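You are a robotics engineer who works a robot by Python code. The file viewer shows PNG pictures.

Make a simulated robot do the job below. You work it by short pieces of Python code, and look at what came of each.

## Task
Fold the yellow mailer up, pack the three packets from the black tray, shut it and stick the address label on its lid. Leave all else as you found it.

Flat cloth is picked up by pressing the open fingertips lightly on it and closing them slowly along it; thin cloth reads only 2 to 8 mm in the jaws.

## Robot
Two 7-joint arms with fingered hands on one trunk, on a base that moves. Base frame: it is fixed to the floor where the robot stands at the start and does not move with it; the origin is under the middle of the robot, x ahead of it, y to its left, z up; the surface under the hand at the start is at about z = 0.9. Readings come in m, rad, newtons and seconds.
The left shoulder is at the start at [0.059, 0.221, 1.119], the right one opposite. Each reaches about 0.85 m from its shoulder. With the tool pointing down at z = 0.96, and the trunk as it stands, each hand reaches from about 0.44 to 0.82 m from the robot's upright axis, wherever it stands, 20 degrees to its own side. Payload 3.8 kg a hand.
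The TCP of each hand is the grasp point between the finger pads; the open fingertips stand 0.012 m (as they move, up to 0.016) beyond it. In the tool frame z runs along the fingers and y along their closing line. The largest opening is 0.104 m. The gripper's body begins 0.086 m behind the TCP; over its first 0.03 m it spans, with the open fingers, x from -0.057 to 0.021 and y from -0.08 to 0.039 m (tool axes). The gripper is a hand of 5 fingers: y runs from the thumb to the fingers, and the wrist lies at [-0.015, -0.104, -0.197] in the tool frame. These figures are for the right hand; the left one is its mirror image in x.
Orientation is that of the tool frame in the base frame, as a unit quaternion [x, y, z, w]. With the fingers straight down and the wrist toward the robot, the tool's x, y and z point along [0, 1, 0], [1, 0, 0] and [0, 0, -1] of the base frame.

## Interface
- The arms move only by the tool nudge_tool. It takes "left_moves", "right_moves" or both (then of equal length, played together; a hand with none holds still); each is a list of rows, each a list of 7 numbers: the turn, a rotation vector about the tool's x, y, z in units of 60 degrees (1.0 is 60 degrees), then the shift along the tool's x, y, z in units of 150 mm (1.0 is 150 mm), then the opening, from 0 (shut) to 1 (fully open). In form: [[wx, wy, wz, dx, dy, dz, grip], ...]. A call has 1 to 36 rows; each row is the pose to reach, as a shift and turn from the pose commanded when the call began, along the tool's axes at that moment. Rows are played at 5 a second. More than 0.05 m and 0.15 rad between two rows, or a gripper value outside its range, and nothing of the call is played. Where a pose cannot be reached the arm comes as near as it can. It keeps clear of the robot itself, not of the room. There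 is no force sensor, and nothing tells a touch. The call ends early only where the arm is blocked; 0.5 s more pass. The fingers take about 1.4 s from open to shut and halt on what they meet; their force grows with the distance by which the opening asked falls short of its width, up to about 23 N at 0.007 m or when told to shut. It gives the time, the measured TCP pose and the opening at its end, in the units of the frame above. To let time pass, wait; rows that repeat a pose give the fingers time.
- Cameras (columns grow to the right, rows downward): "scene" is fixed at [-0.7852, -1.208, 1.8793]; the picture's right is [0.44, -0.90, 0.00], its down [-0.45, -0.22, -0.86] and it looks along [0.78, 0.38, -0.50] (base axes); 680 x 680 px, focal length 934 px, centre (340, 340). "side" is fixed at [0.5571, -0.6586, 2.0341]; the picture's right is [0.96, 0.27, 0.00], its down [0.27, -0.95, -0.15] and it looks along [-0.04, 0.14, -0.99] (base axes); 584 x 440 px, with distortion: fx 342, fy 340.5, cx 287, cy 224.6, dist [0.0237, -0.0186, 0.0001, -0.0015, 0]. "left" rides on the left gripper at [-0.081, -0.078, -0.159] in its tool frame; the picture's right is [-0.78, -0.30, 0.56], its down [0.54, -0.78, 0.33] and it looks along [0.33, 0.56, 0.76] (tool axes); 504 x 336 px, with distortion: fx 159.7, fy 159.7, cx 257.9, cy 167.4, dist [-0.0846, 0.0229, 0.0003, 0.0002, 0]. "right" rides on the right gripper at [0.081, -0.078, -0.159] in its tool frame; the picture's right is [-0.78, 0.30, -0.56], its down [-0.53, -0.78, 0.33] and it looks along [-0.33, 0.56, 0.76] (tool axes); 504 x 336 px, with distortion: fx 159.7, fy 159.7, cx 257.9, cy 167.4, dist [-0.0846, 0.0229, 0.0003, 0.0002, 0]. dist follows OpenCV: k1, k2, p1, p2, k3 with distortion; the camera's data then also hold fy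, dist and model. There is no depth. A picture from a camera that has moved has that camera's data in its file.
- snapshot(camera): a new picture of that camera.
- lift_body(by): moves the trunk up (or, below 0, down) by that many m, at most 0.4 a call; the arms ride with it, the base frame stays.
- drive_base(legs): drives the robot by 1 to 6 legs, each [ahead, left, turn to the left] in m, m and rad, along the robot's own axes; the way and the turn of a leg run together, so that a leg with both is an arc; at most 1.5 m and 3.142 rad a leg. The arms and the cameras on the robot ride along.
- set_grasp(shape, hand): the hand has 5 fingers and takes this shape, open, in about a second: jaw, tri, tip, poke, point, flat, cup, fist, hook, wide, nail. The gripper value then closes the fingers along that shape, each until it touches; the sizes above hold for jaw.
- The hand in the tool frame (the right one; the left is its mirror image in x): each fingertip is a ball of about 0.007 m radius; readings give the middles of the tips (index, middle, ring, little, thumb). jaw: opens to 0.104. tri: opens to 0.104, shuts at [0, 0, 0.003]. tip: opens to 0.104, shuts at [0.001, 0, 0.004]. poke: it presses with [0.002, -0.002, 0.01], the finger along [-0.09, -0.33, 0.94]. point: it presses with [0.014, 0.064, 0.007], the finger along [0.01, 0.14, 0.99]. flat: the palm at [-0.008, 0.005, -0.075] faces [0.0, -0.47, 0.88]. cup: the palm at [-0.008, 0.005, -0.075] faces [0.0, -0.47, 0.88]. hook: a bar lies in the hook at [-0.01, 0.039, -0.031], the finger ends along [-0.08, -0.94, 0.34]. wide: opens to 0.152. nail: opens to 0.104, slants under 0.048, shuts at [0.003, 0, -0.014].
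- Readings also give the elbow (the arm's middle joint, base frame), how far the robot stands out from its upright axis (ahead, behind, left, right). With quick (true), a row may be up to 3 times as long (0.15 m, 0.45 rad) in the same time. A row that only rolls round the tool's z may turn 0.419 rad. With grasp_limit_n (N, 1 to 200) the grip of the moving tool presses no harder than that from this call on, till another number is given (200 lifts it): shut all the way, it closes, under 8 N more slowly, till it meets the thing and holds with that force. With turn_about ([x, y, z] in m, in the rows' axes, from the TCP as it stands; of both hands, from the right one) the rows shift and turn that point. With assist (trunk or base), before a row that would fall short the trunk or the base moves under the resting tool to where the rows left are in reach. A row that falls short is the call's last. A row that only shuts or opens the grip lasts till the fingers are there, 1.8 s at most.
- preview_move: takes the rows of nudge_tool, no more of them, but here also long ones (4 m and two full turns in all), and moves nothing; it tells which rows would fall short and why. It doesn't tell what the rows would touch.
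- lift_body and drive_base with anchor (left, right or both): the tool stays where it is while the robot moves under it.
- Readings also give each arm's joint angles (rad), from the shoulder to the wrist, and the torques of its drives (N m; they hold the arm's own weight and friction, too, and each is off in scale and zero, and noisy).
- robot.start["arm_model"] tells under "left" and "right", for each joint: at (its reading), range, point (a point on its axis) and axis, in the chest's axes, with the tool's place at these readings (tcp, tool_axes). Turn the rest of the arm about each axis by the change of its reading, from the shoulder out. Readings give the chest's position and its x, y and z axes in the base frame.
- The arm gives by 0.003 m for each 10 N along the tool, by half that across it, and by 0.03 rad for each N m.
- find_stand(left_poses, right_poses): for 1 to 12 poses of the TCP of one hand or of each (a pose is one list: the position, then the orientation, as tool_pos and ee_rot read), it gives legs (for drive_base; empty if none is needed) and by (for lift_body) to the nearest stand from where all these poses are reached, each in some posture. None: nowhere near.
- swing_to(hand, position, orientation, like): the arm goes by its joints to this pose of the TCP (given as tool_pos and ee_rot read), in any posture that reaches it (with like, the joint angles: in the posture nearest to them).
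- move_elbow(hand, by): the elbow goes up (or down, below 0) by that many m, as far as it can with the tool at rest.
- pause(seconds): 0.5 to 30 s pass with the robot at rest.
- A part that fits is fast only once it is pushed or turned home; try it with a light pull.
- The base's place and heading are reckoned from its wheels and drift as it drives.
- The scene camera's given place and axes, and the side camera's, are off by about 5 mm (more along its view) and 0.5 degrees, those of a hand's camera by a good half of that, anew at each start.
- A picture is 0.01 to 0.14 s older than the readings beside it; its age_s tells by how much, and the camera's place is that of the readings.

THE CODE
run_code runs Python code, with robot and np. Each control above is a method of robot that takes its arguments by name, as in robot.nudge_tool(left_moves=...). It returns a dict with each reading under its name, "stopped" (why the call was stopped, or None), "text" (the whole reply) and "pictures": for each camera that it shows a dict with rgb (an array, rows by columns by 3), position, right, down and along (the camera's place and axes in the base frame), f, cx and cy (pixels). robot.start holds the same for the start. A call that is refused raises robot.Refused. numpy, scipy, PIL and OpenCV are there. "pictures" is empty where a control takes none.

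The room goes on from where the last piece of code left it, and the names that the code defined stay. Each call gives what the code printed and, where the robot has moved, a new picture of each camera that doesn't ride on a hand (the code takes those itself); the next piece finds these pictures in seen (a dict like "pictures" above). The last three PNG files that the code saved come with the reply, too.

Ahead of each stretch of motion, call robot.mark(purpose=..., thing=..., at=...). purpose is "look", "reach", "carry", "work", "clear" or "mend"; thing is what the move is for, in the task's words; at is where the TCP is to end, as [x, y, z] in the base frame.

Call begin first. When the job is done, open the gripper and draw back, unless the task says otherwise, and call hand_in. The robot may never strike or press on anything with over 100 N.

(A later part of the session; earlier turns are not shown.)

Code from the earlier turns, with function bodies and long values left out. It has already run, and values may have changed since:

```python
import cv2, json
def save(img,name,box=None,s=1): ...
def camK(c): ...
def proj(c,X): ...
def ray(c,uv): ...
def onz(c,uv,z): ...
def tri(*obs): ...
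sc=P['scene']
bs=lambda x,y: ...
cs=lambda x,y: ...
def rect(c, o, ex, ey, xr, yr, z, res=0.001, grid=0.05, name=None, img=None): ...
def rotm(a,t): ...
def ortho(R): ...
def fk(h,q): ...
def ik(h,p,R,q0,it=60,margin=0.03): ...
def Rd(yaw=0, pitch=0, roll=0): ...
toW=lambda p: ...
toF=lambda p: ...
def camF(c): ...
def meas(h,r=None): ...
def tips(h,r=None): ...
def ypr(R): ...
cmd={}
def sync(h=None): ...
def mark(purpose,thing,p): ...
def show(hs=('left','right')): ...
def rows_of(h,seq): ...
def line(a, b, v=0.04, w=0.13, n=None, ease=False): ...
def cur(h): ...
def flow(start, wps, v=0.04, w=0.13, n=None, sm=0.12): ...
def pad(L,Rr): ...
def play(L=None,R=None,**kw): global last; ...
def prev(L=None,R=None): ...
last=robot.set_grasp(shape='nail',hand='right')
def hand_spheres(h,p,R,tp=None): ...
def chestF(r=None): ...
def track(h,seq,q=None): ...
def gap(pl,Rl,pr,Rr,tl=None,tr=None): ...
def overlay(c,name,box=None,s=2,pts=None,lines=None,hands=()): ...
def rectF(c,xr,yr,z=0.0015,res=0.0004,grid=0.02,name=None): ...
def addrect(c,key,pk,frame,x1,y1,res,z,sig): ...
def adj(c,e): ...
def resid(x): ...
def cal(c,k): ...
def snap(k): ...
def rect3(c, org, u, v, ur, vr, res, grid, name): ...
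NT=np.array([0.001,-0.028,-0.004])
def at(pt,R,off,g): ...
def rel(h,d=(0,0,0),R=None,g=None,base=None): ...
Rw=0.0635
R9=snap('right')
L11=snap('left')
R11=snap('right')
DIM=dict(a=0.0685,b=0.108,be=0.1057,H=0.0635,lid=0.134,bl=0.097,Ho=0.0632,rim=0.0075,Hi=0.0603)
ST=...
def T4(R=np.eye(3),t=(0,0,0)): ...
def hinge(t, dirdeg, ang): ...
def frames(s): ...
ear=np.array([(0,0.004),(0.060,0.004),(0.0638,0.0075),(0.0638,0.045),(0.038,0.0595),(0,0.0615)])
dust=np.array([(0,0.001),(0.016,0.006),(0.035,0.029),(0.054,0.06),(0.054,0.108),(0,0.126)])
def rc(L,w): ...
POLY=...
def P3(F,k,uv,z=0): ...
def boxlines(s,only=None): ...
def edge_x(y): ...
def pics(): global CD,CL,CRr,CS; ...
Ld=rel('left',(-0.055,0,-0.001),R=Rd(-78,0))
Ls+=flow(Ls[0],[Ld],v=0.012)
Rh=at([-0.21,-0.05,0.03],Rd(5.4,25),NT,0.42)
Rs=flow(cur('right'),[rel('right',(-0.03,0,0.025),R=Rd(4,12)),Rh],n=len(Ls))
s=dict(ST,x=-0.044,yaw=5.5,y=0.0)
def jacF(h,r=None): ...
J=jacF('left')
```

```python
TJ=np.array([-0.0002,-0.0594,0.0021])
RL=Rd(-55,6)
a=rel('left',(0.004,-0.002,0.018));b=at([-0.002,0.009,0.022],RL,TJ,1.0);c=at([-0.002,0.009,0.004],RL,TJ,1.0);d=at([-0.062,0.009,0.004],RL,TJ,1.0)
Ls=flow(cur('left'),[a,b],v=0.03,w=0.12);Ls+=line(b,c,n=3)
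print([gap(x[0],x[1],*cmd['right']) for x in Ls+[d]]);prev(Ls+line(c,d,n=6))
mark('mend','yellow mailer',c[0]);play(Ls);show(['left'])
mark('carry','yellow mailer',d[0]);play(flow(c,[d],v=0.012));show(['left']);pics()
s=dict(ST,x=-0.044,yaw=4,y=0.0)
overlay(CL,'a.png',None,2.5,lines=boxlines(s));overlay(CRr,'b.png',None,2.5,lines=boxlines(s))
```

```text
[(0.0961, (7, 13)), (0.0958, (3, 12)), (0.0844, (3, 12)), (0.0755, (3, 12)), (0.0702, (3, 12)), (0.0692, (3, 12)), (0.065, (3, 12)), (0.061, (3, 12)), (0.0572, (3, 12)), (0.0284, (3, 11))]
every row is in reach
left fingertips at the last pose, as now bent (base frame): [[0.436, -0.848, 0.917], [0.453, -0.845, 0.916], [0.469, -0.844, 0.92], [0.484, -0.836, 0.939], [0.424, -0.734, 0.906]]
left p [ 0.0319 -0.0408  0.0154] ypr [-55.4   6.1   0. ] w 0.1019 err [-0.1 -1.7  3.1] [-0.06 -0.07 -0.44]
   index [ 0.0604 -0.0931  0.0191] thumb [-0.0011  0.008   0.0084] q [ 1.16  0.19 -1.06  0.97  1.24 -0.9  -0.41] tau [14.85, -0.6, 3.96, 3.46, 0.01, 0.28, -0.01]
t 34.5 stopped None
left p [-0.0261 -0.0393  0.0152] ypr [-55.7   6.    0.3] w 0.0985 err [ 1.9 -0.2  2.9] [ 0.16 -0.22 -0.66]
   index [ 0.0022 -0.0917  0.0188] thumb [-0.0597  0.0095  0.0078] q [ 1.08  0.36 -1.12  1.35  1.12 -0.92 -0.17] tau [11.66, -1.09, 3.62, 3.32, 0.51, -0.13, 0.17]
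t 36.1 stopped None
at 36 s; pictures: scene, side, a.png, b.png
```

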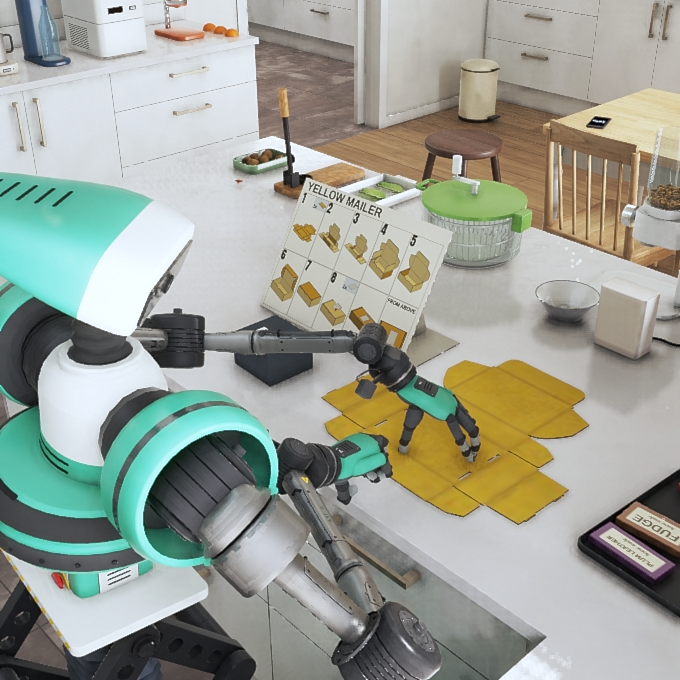

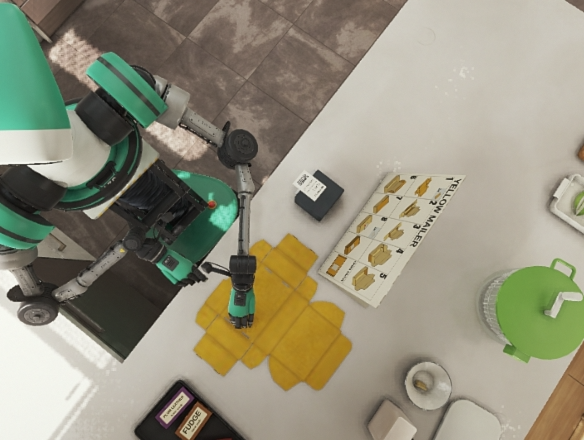

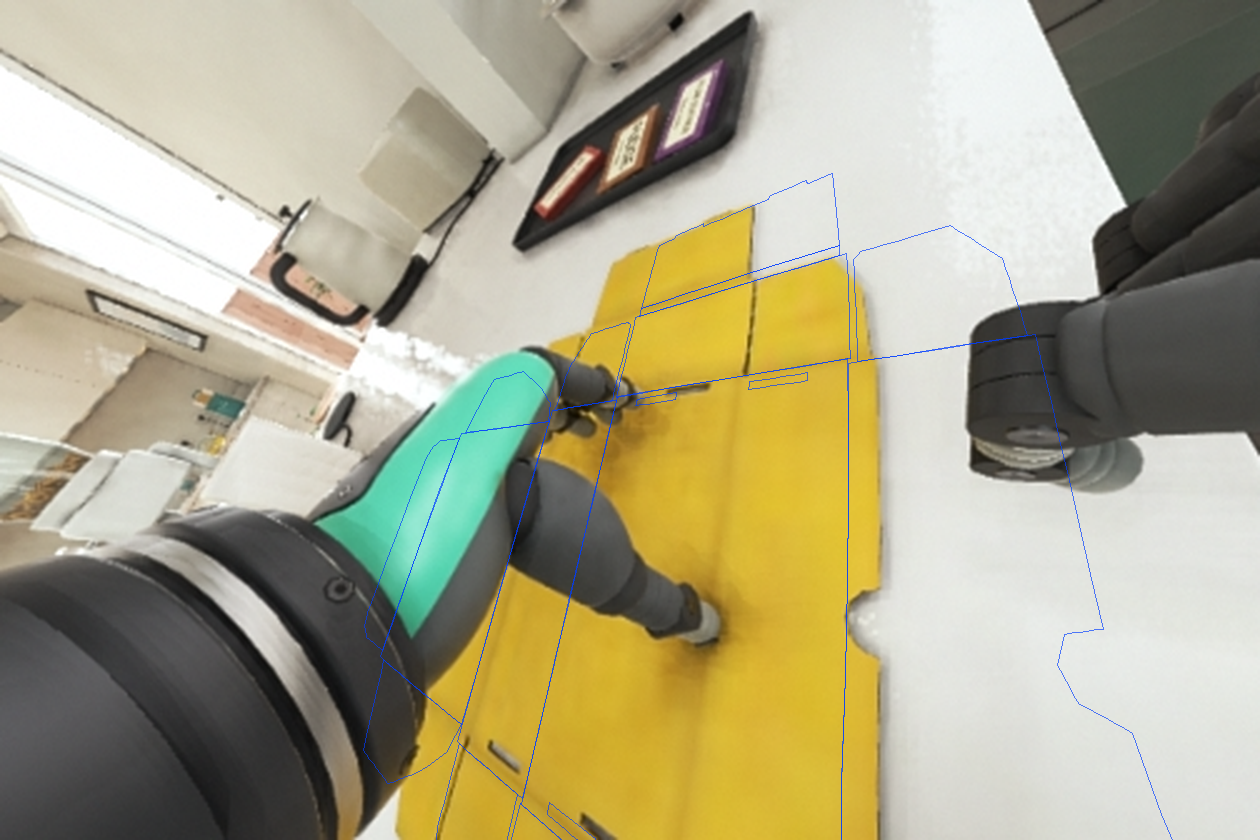

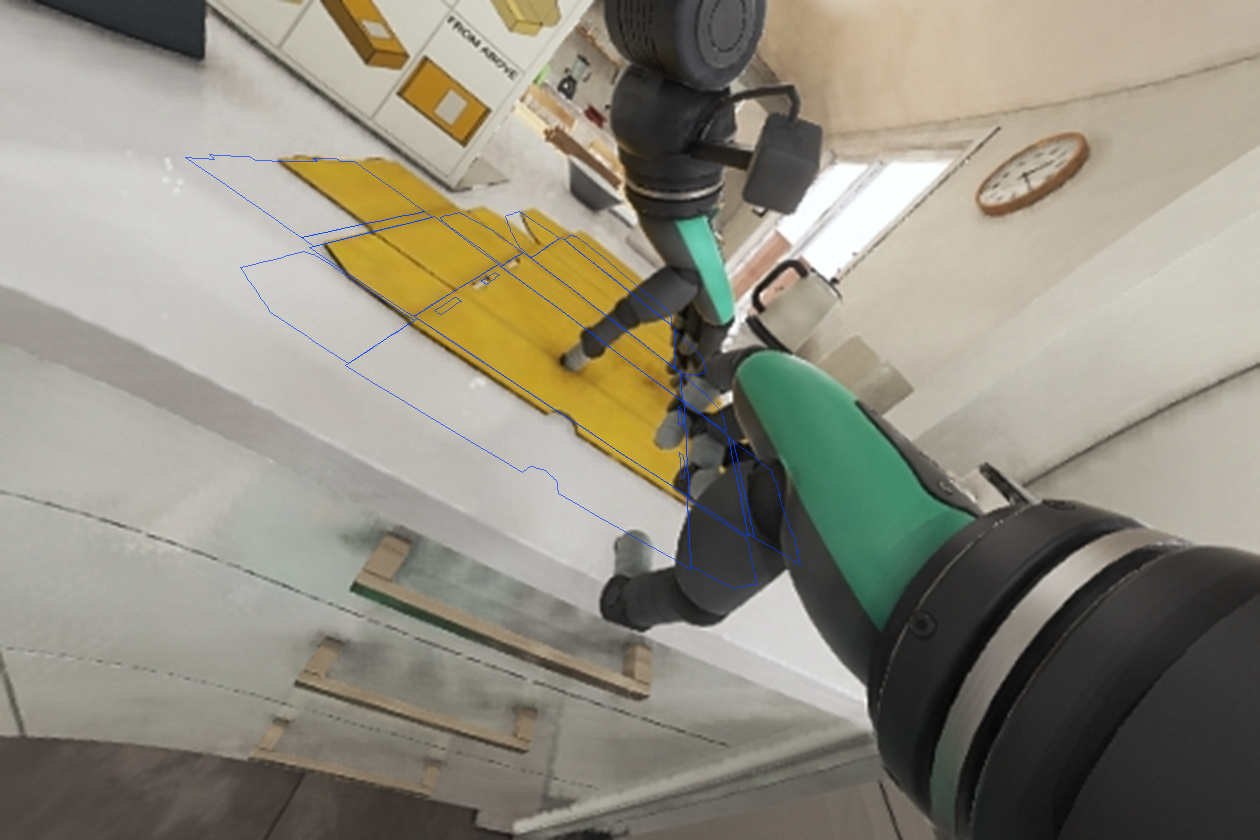

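```python
save(CRr['rgb'],'a.png',(100,50,280,200),7)
save(R9['rgb'],'b.png',(60,90,260,230),6.5)
print(camF(CRr)['position'],camF(R9)['position'])
# profiles across edges, in mm of height for a vertical plane through the edge
def prof(c,P0,P1,zs):
    out=[]
    for z in zs:
        X=np.linspace(P0,P1,40)+[0,0,z];uv=proj(camF(c),X).astype(np.float32)
        out.append(cv2.remap(c['rgb'],uv[None,:,0],uv[None,:,1],cv2.INTER_LINEAR)[0].mean(0))
    return np.array(out)
F=frames(ST);zs=np.arange(-0.016,0.008,0.0005)
import matplotlib;matplotlib.use('Agg');import matplotlib.pyplot as plt
fig,ax=plt.subplots(2,2,figsize=(12,8))
for i,c in enumerate([CRr,R9]):
    s=dict(ST) if i==0 else dict(ST,x=0.006,yaw=2.3);F=frames(s)
    for j,(k,u,v) in enumerate([('front',(.0635,-.09),(.0635,-.03)),('il',(0.008,0.066),(0.05,0.064))]):
        pr=prof(c,P3(F,k,u),P3(F,k,v),zs)
        for ch,col in enumerate('rgb'):ax[i,j].plot(zs*1000,pr[:,ch],col)
        ax[i,j].set_title(k);ax[i,j].grid()
fig.savefig('c.png')
```

```text
[-0.33    0.0198  0.1499] [-0.194   0.0372  0.1501]
Traceback (most recent call last):
  File "code27", line 13, in <module>
    import matplotlib;matplotlib.use('Agg');import matplotlib.pyplot as plt
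    ^^^^^^^^^^^^^^^^^
ModuleNotFoundError: No module named 'matplotlib'
at 36 s; pictures: a.png, b.png
```

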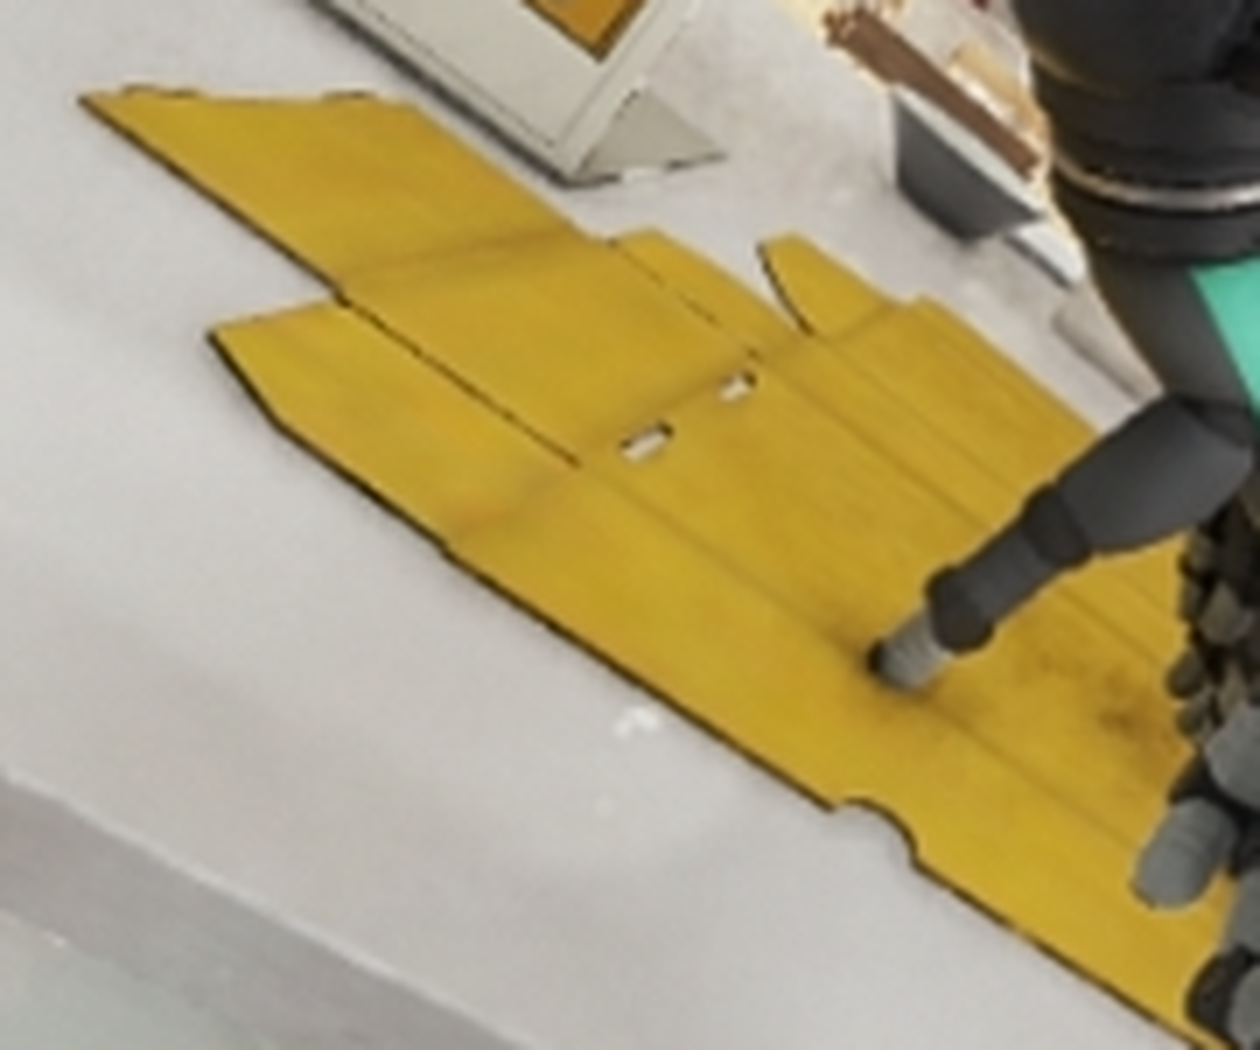

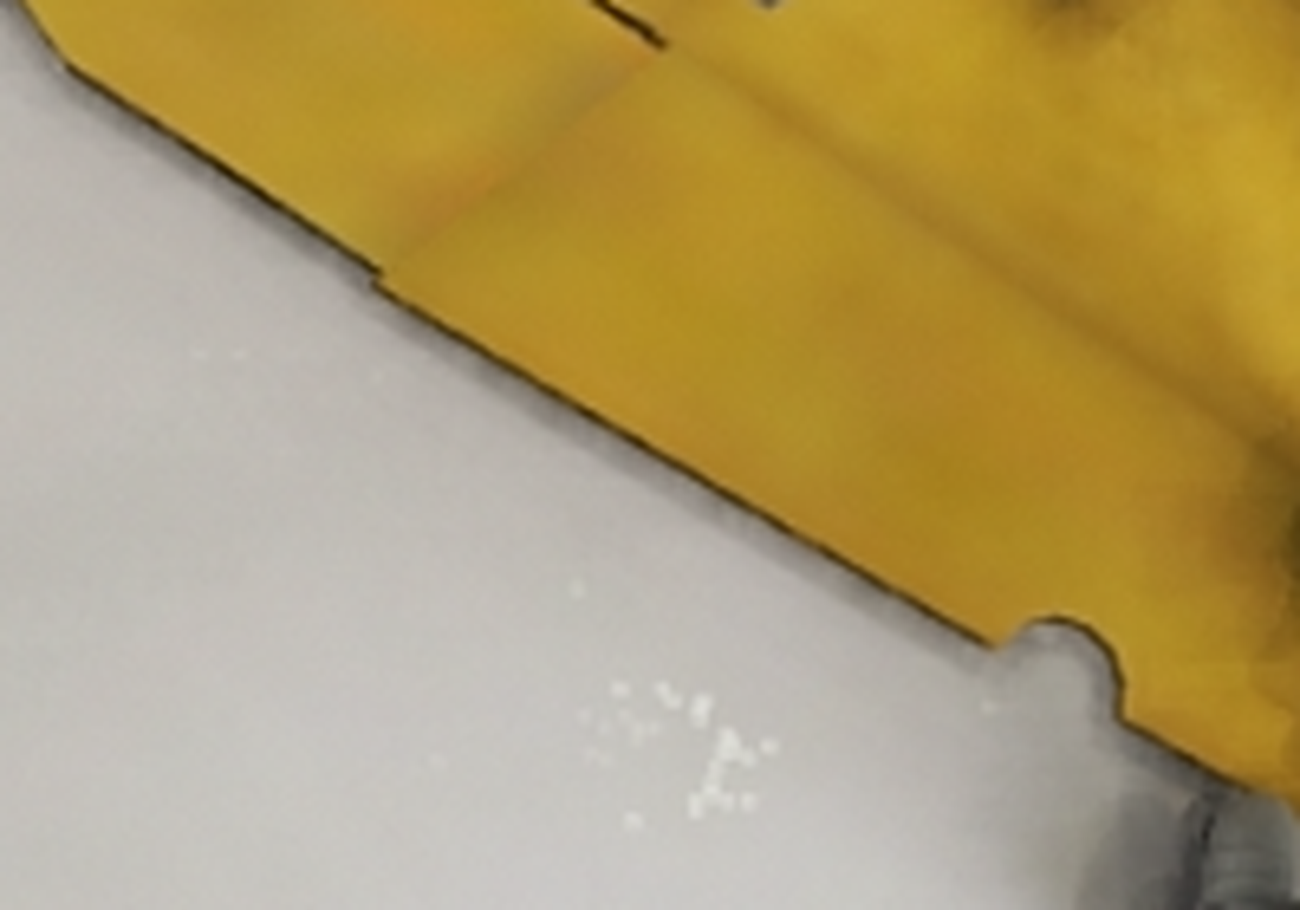

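```python
for i,c in enumerate([CRr,R9]):
    s=dict(ST) if i==0 else dict(ST,x=0.006,yaw=2.3);F=frames(s)
    for j,(k,u,v) in enumerate([('front',(.0635,-.09),(.0635,-.03))]):
        zs=np.arange(-0.01,0.008,0.0005);pr=prof(c,P3(F,k,u),P3(F,k,v),zs)
        for z,q in zip(zs,pr):print(round(z*1000,1),q.round(0))
```

```text
-10.0 [199. 196. 190.]
-9.5 [199. 195. 189.]
-9.0 [198. 195. 188.]
-8.5 [198. 194. 188.]
-8.0 [197. 193. 187.]
-7.5 [196. 192. 185.]
-7.0 [194. 190. 183.]
-6.5 [192. 188. 181.]
-6.0 [190. 186. 178.]
-5.5 [188. 183. 175.]
-5.0 [185. 180. 171.]
-4.5 [182. 176. 166.]
-4.0 [178. 171. 159.]
-3.5 [172. 163. 148.]
-3.0 [162. 151. 134.]
-2.5 [147. 135. 113.]
-2.0 [131. 116.  89.]
-1.5 [115.  98.  65.]
-1.0 [103.  84.  44.]
-0.5 [101.  78.  32.]
0.0 [107.  82.  27.]
0.5 [122.  94.  31.]
1.0 [140. 110.  39.]
1.5 [158. 125.  47.]
2.0 [172. 138.  54.]
2.5 [182. 147.  56.]
3.0 [188. 151.  56.]
3.5 [191. 154.  55.]
4.0 [192. 155.  53.]
4.5 [193. 155.  51.]
5.0 [193. 156.  49.]
5.5 [193. 156.  48.]
6.0 [193. 156.  47.]
6.5 [193. 156.  46.]
7.0 [193. 157.  46.]
7.5 [193. 157.  46.]
-10.0 [154. 148. 140.]
-9.5 [152. 146. 139.]
-9.0 [151. 145. 137.]
-8.5 [149. 143. 135.]
-8.0 [148. 142. 134.]
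-7.5 [146. 140. 132.]
-7.0 [145. 138. 130.]
-6.5 [143. 137. 128.]
-6.0 [141. 135. 126.]
-5.5 [140. 132. 123.]
-5.0 [137. 130. 119.]
-4.5 [135. 127. 115.]
-4.0 [132. 123. 110.]
-3.5 [128. 118. 103.]
-3.0 [123. 112.  95.]
-2.5 [116. 104.  84.]
-2.0 [108.  95.  71.]
-1.5 [101.  85.  57.]
-1.0 [95. 77. 44.]
-0.5 [92. 71. 33.]
0.0 [94. 71. 27.]
0.5 [101.  76.  27.]
1.0 [113.  85.  30.]
1.5 [126.  96.  35.]
2.0 [140. 107.  40.]
2.5 [151. 117.  45.]
3.0 [161. 124.  48.]
3.5 [167. 129.  49.]
4.0 [170. 131.  47.]
4.5 [172. 132.  45.]
5.0 [173. 132.  43.]
5.5 [173. 132.  41.]
6.0 [173. 132.  40.]
6.5 [174. 132.  39.]
7.0 [174. 132.  39.]
7.5 [174. 132.  39.]
at 36 s; pictures: none, as the robot has not moved
```

```python
sync('right')
RL=Rd(-70,0.3);Lh=(np.array([0.046,0.03,0.0035]),RL,1.0)
Ls=flow(cur('left'),[rel('left',(0.005,0.003,0.02)),(Lh[0]+[0,0,0.024],RL,1.0)],v=0.035,w=0.1);Ls+=line(Ls[-1],Lh,n=4)
TO=np.array([-0.0006,-0.0585,0.0033])
Rr=Rd(3.5,6)
e=at([-0.136,0.028,0.0035],Rr,TO,1.0)
Rs=flow(cur('right'),[at([-0.19,-0.02,0.04],Rd(4,15),TO,0.8),at([-0.138,0.028,0.02],Rr,TO,1.0)],n=len(Ls)-1);Rs+=line(Rs[-1],e,n=3)
Ls,Rs=pad(Ls,Rs)
tro=[[0.0002,0.0583,0.0023],[-0.0088,-0.0038,-0.0471],[-0.0259,-0.0071,-0.0547],[-0.036,-0.0084,-0.062],[-0.0006,-0.0585,0.0033]]
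print([gap(a[0],a[1],b[0],b[1],tr=tro) for a,b in zip(Ls,Rs)]);prev(Ls,Rs)
```

```text
[(0.0394, (3, 7)), (0.047, (3, 7)), (0.0555, (3, 7)), (0.0666, (3, 7)), (0.0657, (3, 7)), (0.0489, (3, 7)), (0.0373, (3, 7)), (0.0301, (3, 5)), (0.0294, (3, 5)), (0.032, (3, 5)), (0.0349, (3, 5))]
every row is in reach
left fingertips at the last pose, as now bent (base frame): [[0.518, -0.818, 0.902], [0.535, -0.82, 0.901], [0.551, -0.822, 0.905], [0.567, -0.822, 0.924], [0.538, -0.701, 0.903]]
right fingertips at the last pose, as now bent (base frame): [[0.444, -0.712, 0.931], [0.407, -0.707, 0.961], [0.397, -0.72, 0.968], [0.391, -0.729, 0.975], [0.39, -0.689, 0.926]]
at 36 s; pictures: scene, side
```

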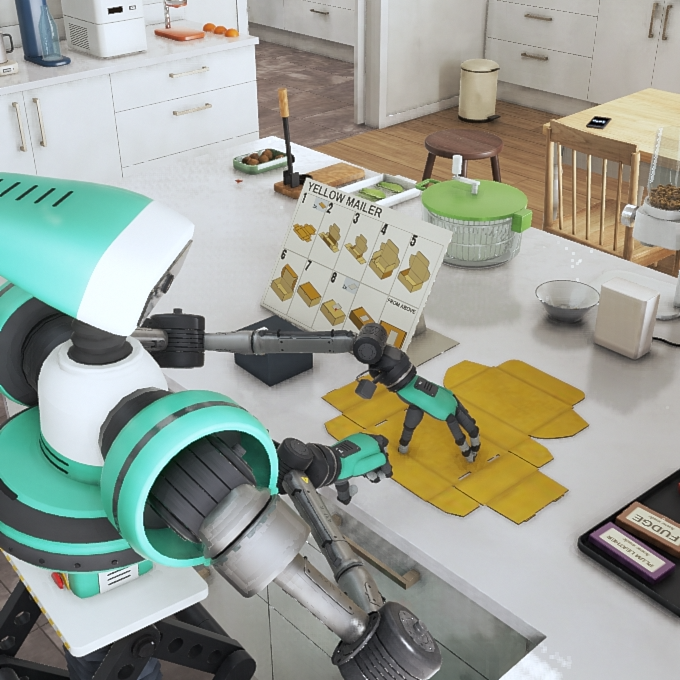

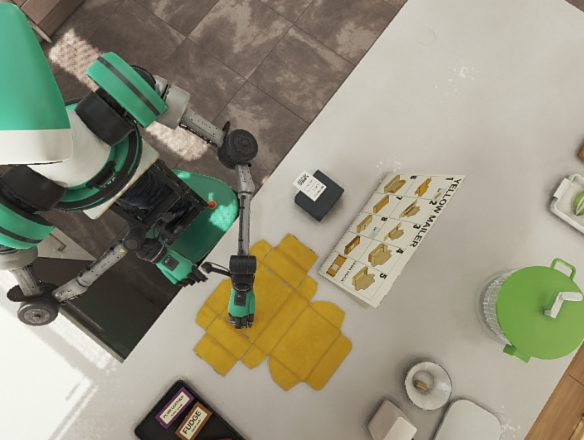

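```python
RL=Rd(-80,-0.5);Lh=(np.array([0.04,0.025,0.0035]),RL,1.0)
Ls=flow(cur('left'),[rel('left',(0.005,0.003,0.02)),(Lh[0]+[0,0,0.024],RL,1.0)],v=0.035,w=0.1);Ls+=line(Ls[-1],Lh,n=4)
Rr=Rd(0,6)
e=at([-0.133,-0.032,0.0035],Rr,TO,1.0)
Rs=flow(cur('right'),[at([-0.19,-0.045,0.04],Rd(2,15),TO,0.8),at([-0.135,-0.032,0.02],Rr,TO,1.0)],n=len(Ls)-1);Rs+=line(Rs[-1],e,n=3)
Ls,Rs=pad(Ls,Rs)
print([gap(a[0],a[1],b[0],b[1],tr=tro) for a,b in zip(Ls,Rs)]);prev(Ls,Rs)
print([gap(Lh[0],Lh[1],e[0]+[0.008+Rw*(1-np.cos(a)),0,Rw*np.sin(a)],Rr,tr=tro) for a in np.radians([0,20,40,60])])
t=track('left',Ls);print(t[-1][:2])
mark('mend','front wall of the yellow mailer',e[0])
play(Ls,Rs);show();pics()
overlay(CL,'a.png',(230,0,480,280),4,lines=boxlines(ST));overlay(CRr,'b.png',(100,20,330,300),4,lines=boxlines(ST))
```

```text
[(0.0401, (3, 7)), (0.0518, (3, 7)), (0.0614, (3, 7)), (0.0732, (3, 7)), (0.0864, (3, 7)), (0.088, (7, 14)), (0.0784, (7, 14)), (0.0623, (11, 14)), (0.0497, (11, 14)), (0.0441, (11, 14)), (0.0434, (11, 14)), (0.0435, (12, 14)), (0.0435, (12, 14))]
left hand would fall short: row 11, 12, 13 (row 11: the arm is stretched; short by 0.006 m and 0.0 rad; the last pose is in reach with the trunk moved by -0.15 m; with assist the robot looks for a place from which the rows are in reach)
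left fingertips at the last pose, as now bent (base frame): [[0.5, -0.817, 0.901], [0.517, -0.822, 0.9], [0.532, -0.826, 0.904], [0.548, -0.829, 0.923], [0.54, -0.704, 0.904]]
right fingertips at the last pose, as now bent (base frame): [[0.418, -0.771, 0.931], [0.381, -0.764, 0.961], [0.37, -0.777, 0.968], [0.364, -0.786, 0.975], [0.365, -0.745, 0.926]]
[(0.0357, (12, 14)), (0.0293, (11, 14)), (0.0184, (11, 15)), (0.0042, (11, 16))]
(array([ 1.3785, -0.0641, -1.0024,  0.1911,  1.5769, -1.213 , -1.3334]), np.float64(0.0009141770741487577))
left p [0.0412 0.0234 0.0132] ypr [-80.3   0.4   0.3] w 0.103 err [ 1.2 -1.6  9.7] [-0.86 -0.45 -0.28]
   index [ 0.0451 -0.0361  0.011 ] thumb [0.0301 0.0823 0.0109] q [ 1.39 -0.05 -1.01  0.21  1.6  -1.22 -1.33] tau [14.83, -0.43, 1.12, 3.27, 0.11, 0.24, -0.1]
right p [-0.0779 -0.0321  0.0257] ypr [ 0.2  5.7 -0. ] w 0.0935 err [-2.8 -0.7 12.8] [-0.02  0.34  0.22]
   index [-0.0232 -0.0318  0.0267] thumb [-0.1353 -0.0326  0.0189] q [ 0.82  0.44 -1.01  1.85  0.24 -1.48  1.03] tau [12.78, -0.44, 6.12, 4.44, -0.83, 0.54, 0.08]
t 38.8 stopped None
at 39 s; pictures: scene, side, a.png, b.png
```

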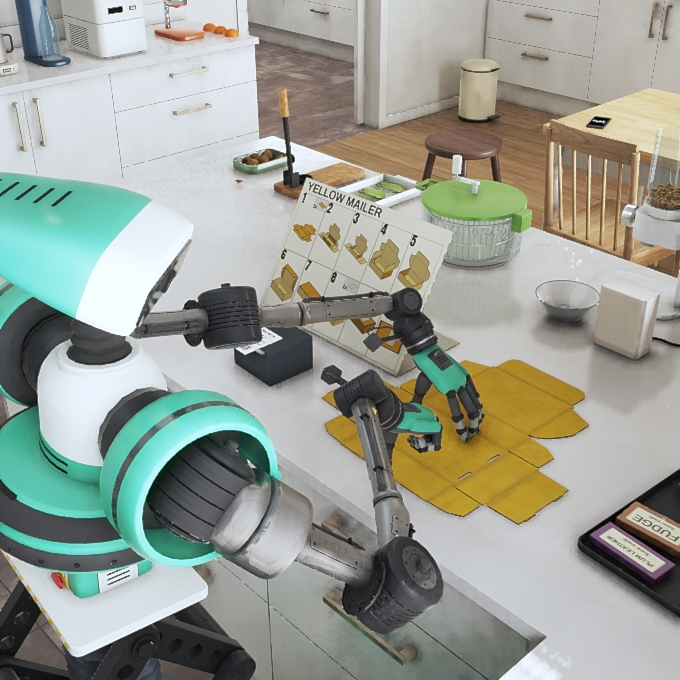

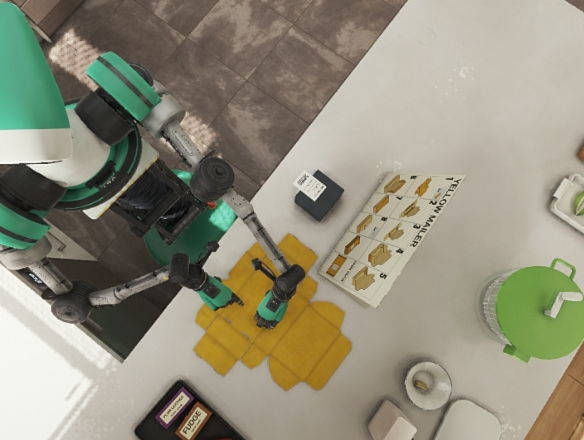

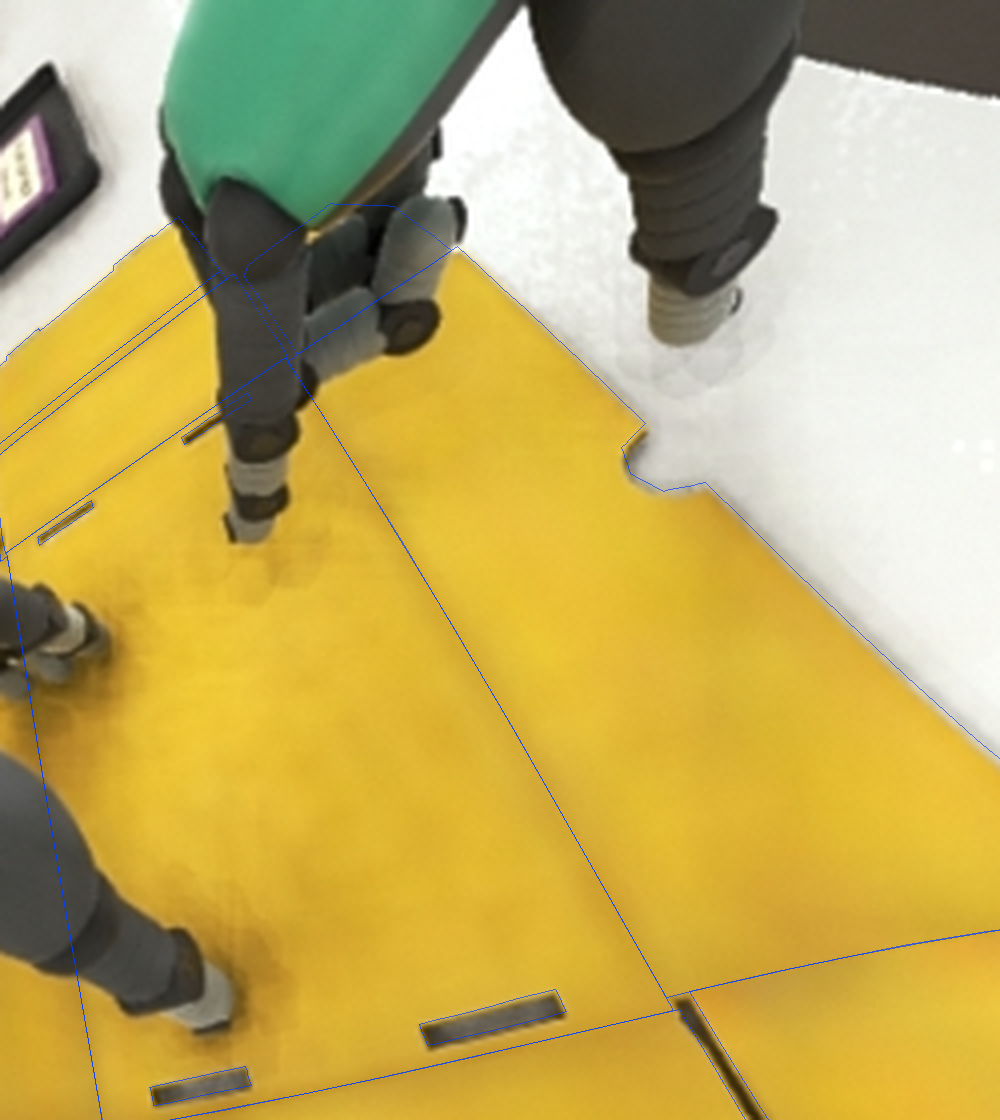

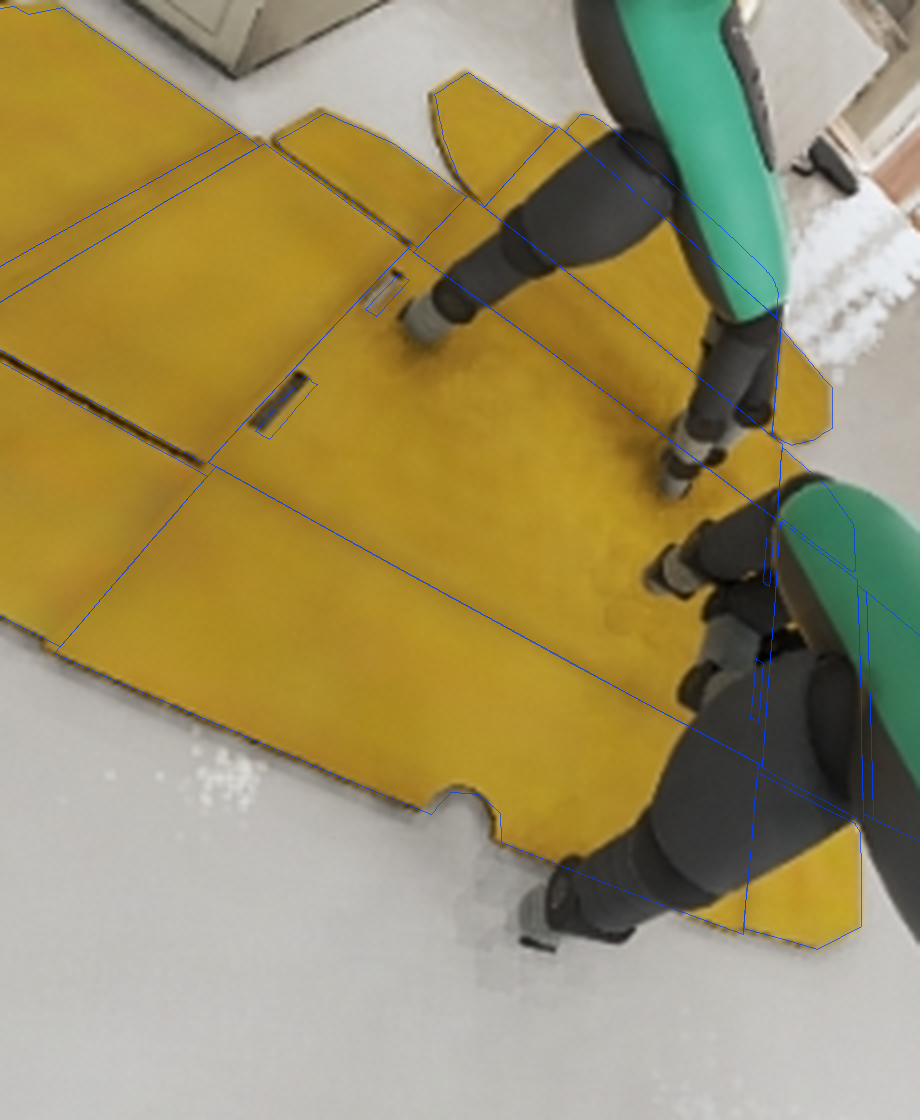

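```python
print(last['text'][:400])
mark('mend','yellow mailer',meas('left')[0])
last=robot.lift_body(by=-0.09,anchor='both');print(last['text'][:200]);sync();show();print(chestF()[0],last['trunk travel left (down, up)'],last['left_elbow'],last['right_elbow'])
```

```text
t: 38.8
left_tool_pos: [0.5227, -0.7627, 0.9142]
left_ee_rot: [0.989, -0.145, 0.002, 0.004]
left_gripper_width: 0.103
left_shape: jaw
left_fingertips: [[-0.0062, 0.0593, 0.0026], [0.0113, 0.0597, 0.0029], [0.0276, 0.0592, 0.0003], [0.0432, 0.0563, -0.019], [-0.001, -0.06, 0.0019]]
left_joint angles: [1.388, -0.054, -1.007, 0.206, 1.597, -1.223, -1.332]
left_joint torques: [14.83, -0.43, 1.12, 3.27
t: 41.2
left_tool_pos: [0.5221, -0.7604, 0.9136]
left_ee_rot: [0.989, -0.145, 0.002, 0.004]
left_gripper_width: 0.1039
left_shape: jaw
left_fingertips: [[-0.0062, 0.0593, 0.0026], [0.0112, 0.0602, 0.0
left p [0.0397 0.0252 0.0126] ypr [-80.3   0.4   0.3] w 0.1039 err [0. 0. 0.] [0. 0. 0.]
   index [ 0.0436 -0.0343  0.0104] thumb [0.0286 0.0841 0.0103] q [ 1.46  0.26 -1.03  0.89  1.57 -1.32 -0.9 ] tau [15.09, -0.75, 3.32, 2.89, -0.02, -0.01, -0.08]
right p [-0.0786 -0.0331  0.0263] ypr [ 0.1  5.8 -0.1] w 0.0934 err [0. 0. 0.] [0. 0. 0.]
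   index [-0.0238 -0.0329  0.0274] thumb [-0.1359 -0.0334  0.0194] q [ 1.01  0.41 -0.91  2.01  0.34 -1.74  0.99] tau [12.87, -0.73, 5.73, 3.01, -0.77, 0.59, 0.06]
t 41.2 stopped None
[-0.5818 -0.0021  0.2377] [-0.21, 0.246] [0.3604, -0.407, 1.0671] [0.0475, -0.9081, 0.9642]
at 41 s; pictures: scene, side
```

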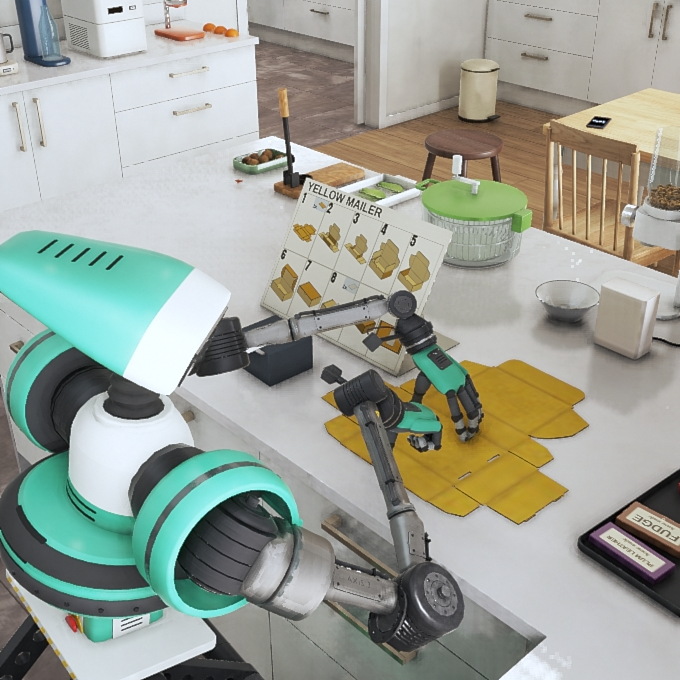

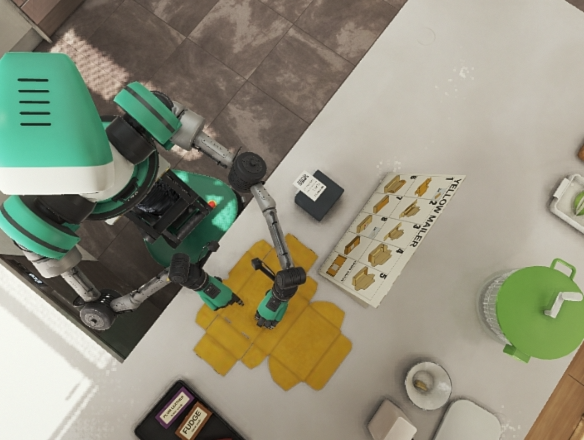

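```python
STD=('t:','left_','right_','trunk','robot x','stands','chest')
def extra():
    e=[l for l in last['text'].split('\n') if l and not l.startswith(STD)]
    if e:print('NOTE',e)
    return e
_play=play
def elb(h,seq):
    t=track(h,seq);E=np.array([x[2][3] for x in t]);Q=np.array([x[0] for x in t])
    return 'ikerr %.4f'%max(x[1] for x in t),'elbow',E[E[:,2].argmin()].round(3),'q4',Q[:,3].min().round(2),Q[:,3].max().round(2),'q6',Q[:,5].min().round(2)
def okprev(L=None,R=None):
    L,R=pad(L,R);n=len(L or R);idx=np.unique(np.linspace(0,n-1,min(n,36)).round().astype(int));a={}
    if L:a['left_moves']=rows_of('left',[L[i] for i in idx])
    if R:a['right_moves']=rows_of('right',[R[i] for i in idx])
    t=robot.preview_move(**a)['text']
    if 'every row is in reach' not in t:print(t.split('\nleft fingertips')[0].split('\nright fingertips')[0]);return False
    return True
def play(L=None,R=None,force=False,**kw):
    if not force and not okprev(L,R):raise RuntimeError('not in reach; nothing moved')
    r=_play(L,R,**kw);extra();return r
Ls=line(cur('left'),rel('left',(0,0,-0.0055)),n=3)
Rr=Rd(0,6)
Rs=[at(p,Rr,TO,1.0) for p in[(-0.134,-0.033,0.012),(-0.132,-0.033,0.006),(-0.131,-0.033,0.003),(-0.128,-0.033,0.003),(-0.125,-0.033,0.003),(-0.1225,-0.033,0.003),(-0.1205,-0.033,0.0035)]]
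mark('work','front wall of the yellow mailer',Rs[-1][0])
play(Ls,Rs);show();La=snap('left')
Rs=[at(p,Rr,TO,1.0) for p in[(-0.1205,-0.033,0.005),(-0.1205,-0.033,0.007),(-0.1203,-0.033,0.010),(-0.120,-0.033,0.013),(-0.1193,-0.033,0.017)]]
play(R=Rs);show();pics()
overlay(La,'a.png',(330,30,450,160),7,lines=boxlines(ST));overlay(CL,'b.png',(230,0,480,280),4,lines=boxlines(ST));overlay(CRr,'c.png',(100,20,330,300),4,lines=boxlines(ST))
```

```text
NOTE ["left joints allow a turn about the tool's z of: [0.175, -2.618]", "right joints allow a turn about the tool's z of: [0.524, -3.84]"]
left p [0.0392 0.025  0.0126] ypr [-80.    1.1   0.5] w 0.0968 err [-0.5 -0.1  5.5] [-0.62 -0.32  0.24]
   index [ 0.0433 -0.0345  0.0111] thumb [0.0292 0.0829 0.0104] q [ 1.45  0.26 -1.03  0.9   1.57 -1.31 -0.91] tau [10.75, -0.49, 0.9, 2.6, -0.67, -0.41, -0.17]
right p [-0.0639 -0.0319  0.0116] ypr [ 0.3  5.9 -0.3] w 0.0942 err [-1.2  0.5 -1.3] [-0.3   0.1   0.26]
   index [-0.0091 -0.0316  0.0128] thumb [-0.1245 -0.0321  0.0041] q [ 1.01  0.4  -0.92  1.95  0.32 -1.69  0.97] tau [12.76, 0.23, 5.82, 2.56, -1.19, 0.87, 0.1]
t 43.1 stopped None
NOTE ["right joints allow a turn about the tool's z of: [0.524, -3.84]"]
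left p [0.0394 0.0249 0.0123] ypr [-80.1   1.1   0.5] w 0.0946 err [-0.2 -0.2  5.2] [-0.62 -0.32  0.13]
   index [ 0.0435 -0.0346  0.0108] thumb [0.0284 0.0821 0.01  ] q [ 1.45  0.26 -1.03  0.9   1.57 -1.31 -0.91] tau [10.73, -0.43, 1.45, 1.79, -0.77, -0.45, -0.06]
right p [-0.0597 -0.0317  0.0255] ypr [ 0.2  6.3 -0.4] w 0.0952 err [ 1.8  0.7 -0.9] [-0.44 -0.34  0.19]
   index [-0.0047 -0.0307  0.0288] thumb [-0.1196 -0.0311  0.0177] q [ 1.03  0.39 -0.9   1.95  0.33 -1.71  0.96] tau [13.72, -0.55, 6.09, 3.29, -0.75, 0.53, 0.06]
t 45.5 stopped None
at 46 s; pictures: scene, side, a.png, b.png, c.png
```

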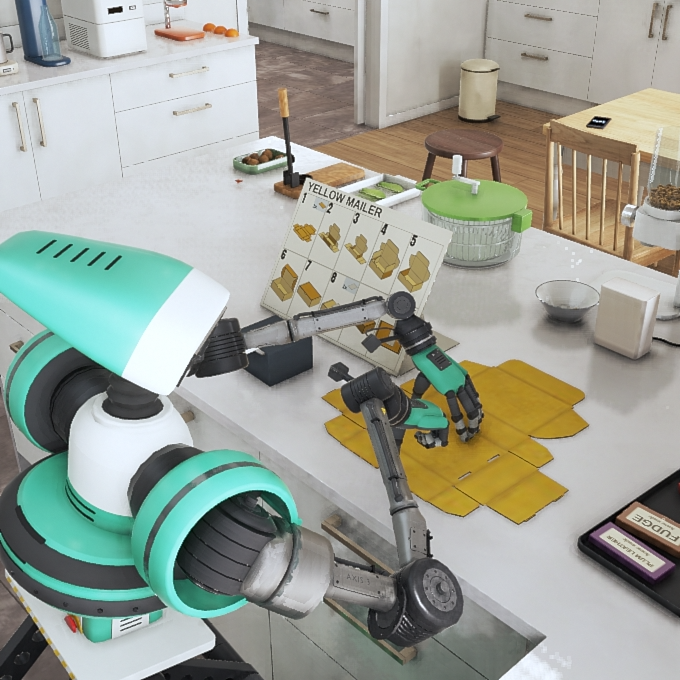

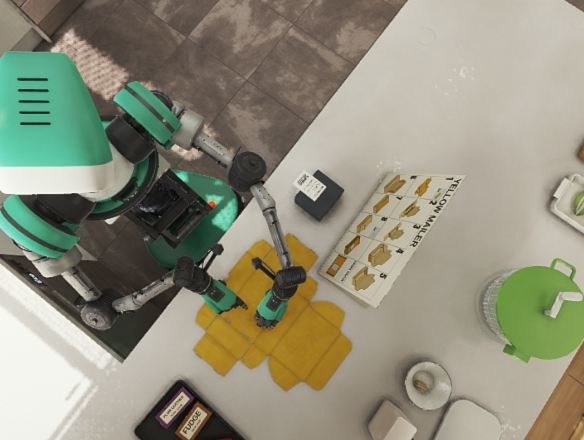

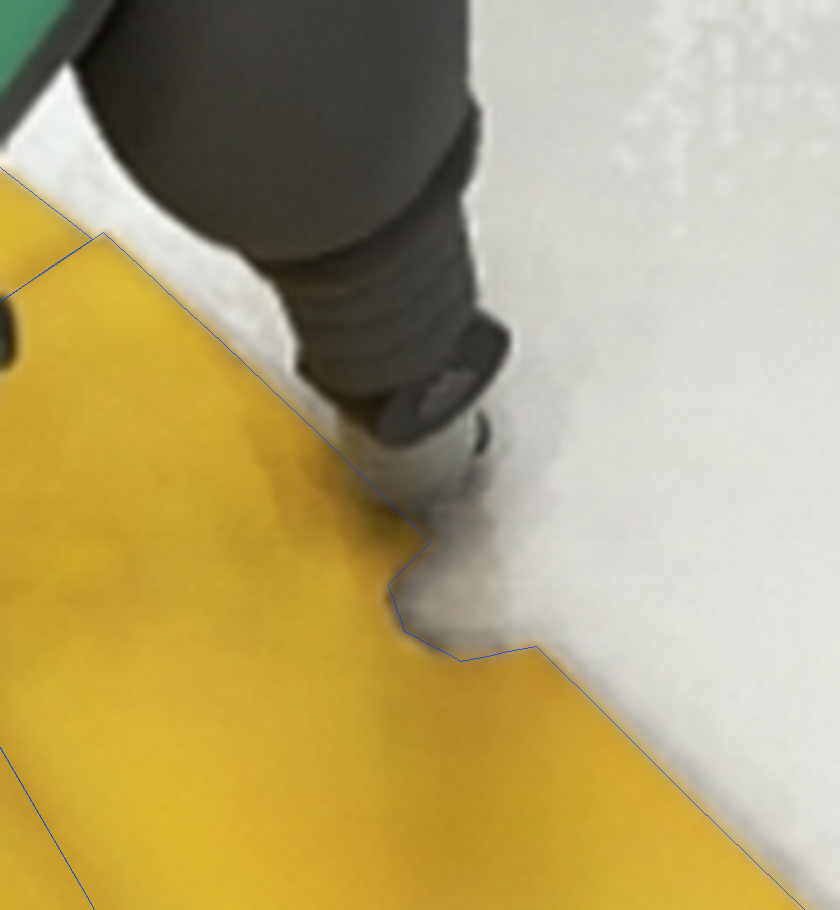

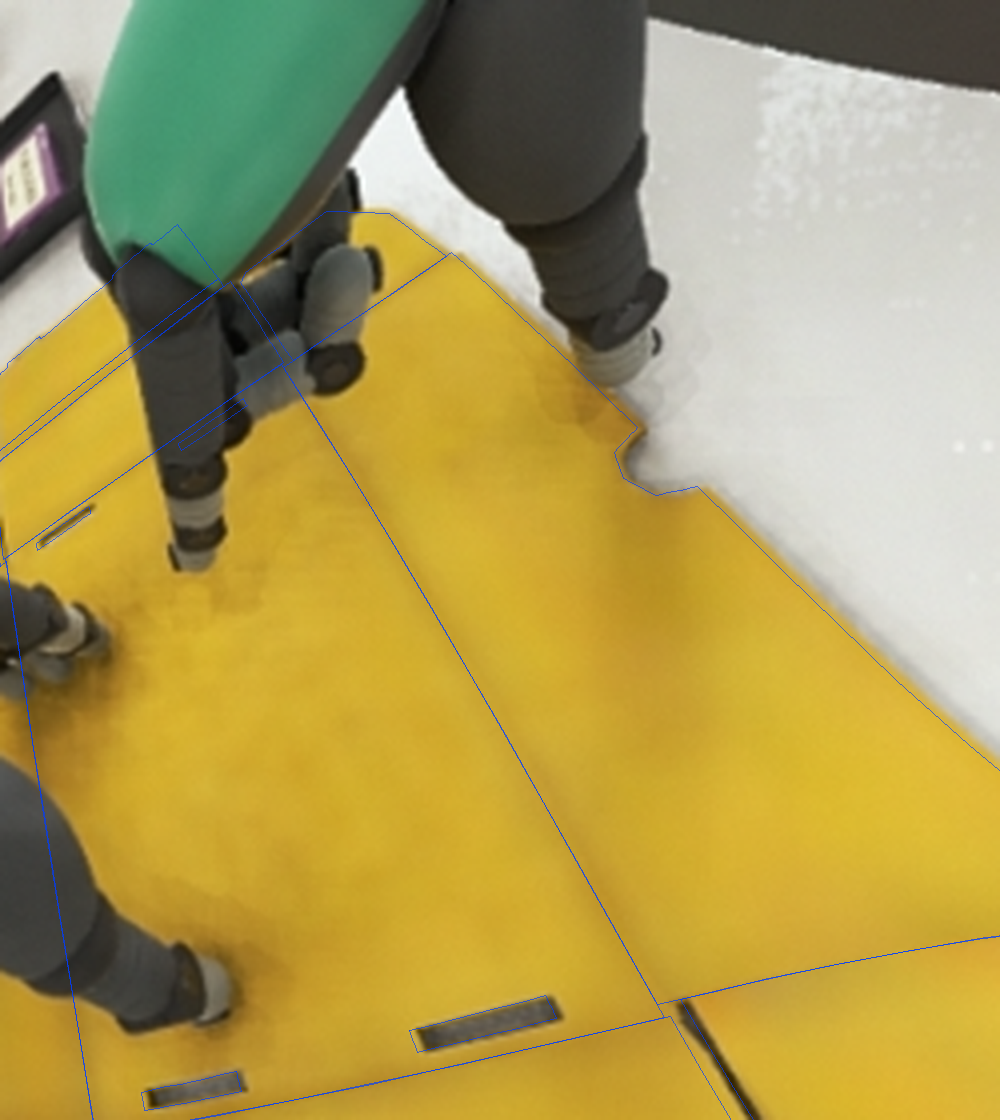

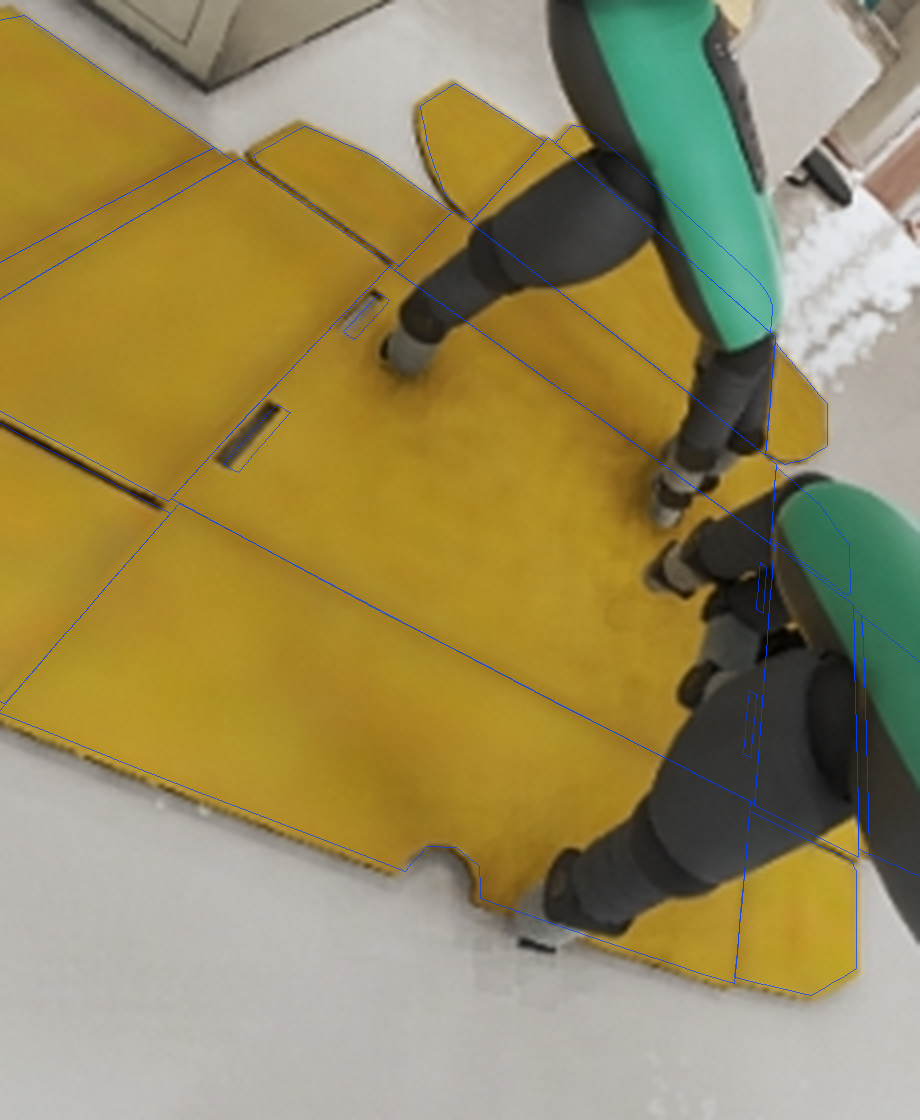

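```python
STD=STD+('left joints allow','right joints allow')
p,R=meas('left')
rect3(CRr,p+R[:,0]*-0.003,-R[:,1],-R[:,2],(-0.09,0.09),(-0.025,0.07),0.00015,0.01,'a.png')
rect3(CS,p+R[:,0]*-0.003,-R[:,1],-R[:,2],(-0.09,0.09),(-0.025,0.07),0.00015,0.01,'b.png')
p,R=meas('right')
rect3(CL,p,R[:,1],-R[:,2],(-0.09,0.09),(-0.025,0.07),0.00015,0.01,'c.png')
print(camF(CRr)['position'],camF(CL)['position'],camF(CS)['position'])
```

```text
[-0.1567  0.0502  0.1761] [-0.0546  0.0893  0.1672] [-0.937  -0.9569  0.9808]
at 46 s; pictures: a.png, b.png, c.png
```

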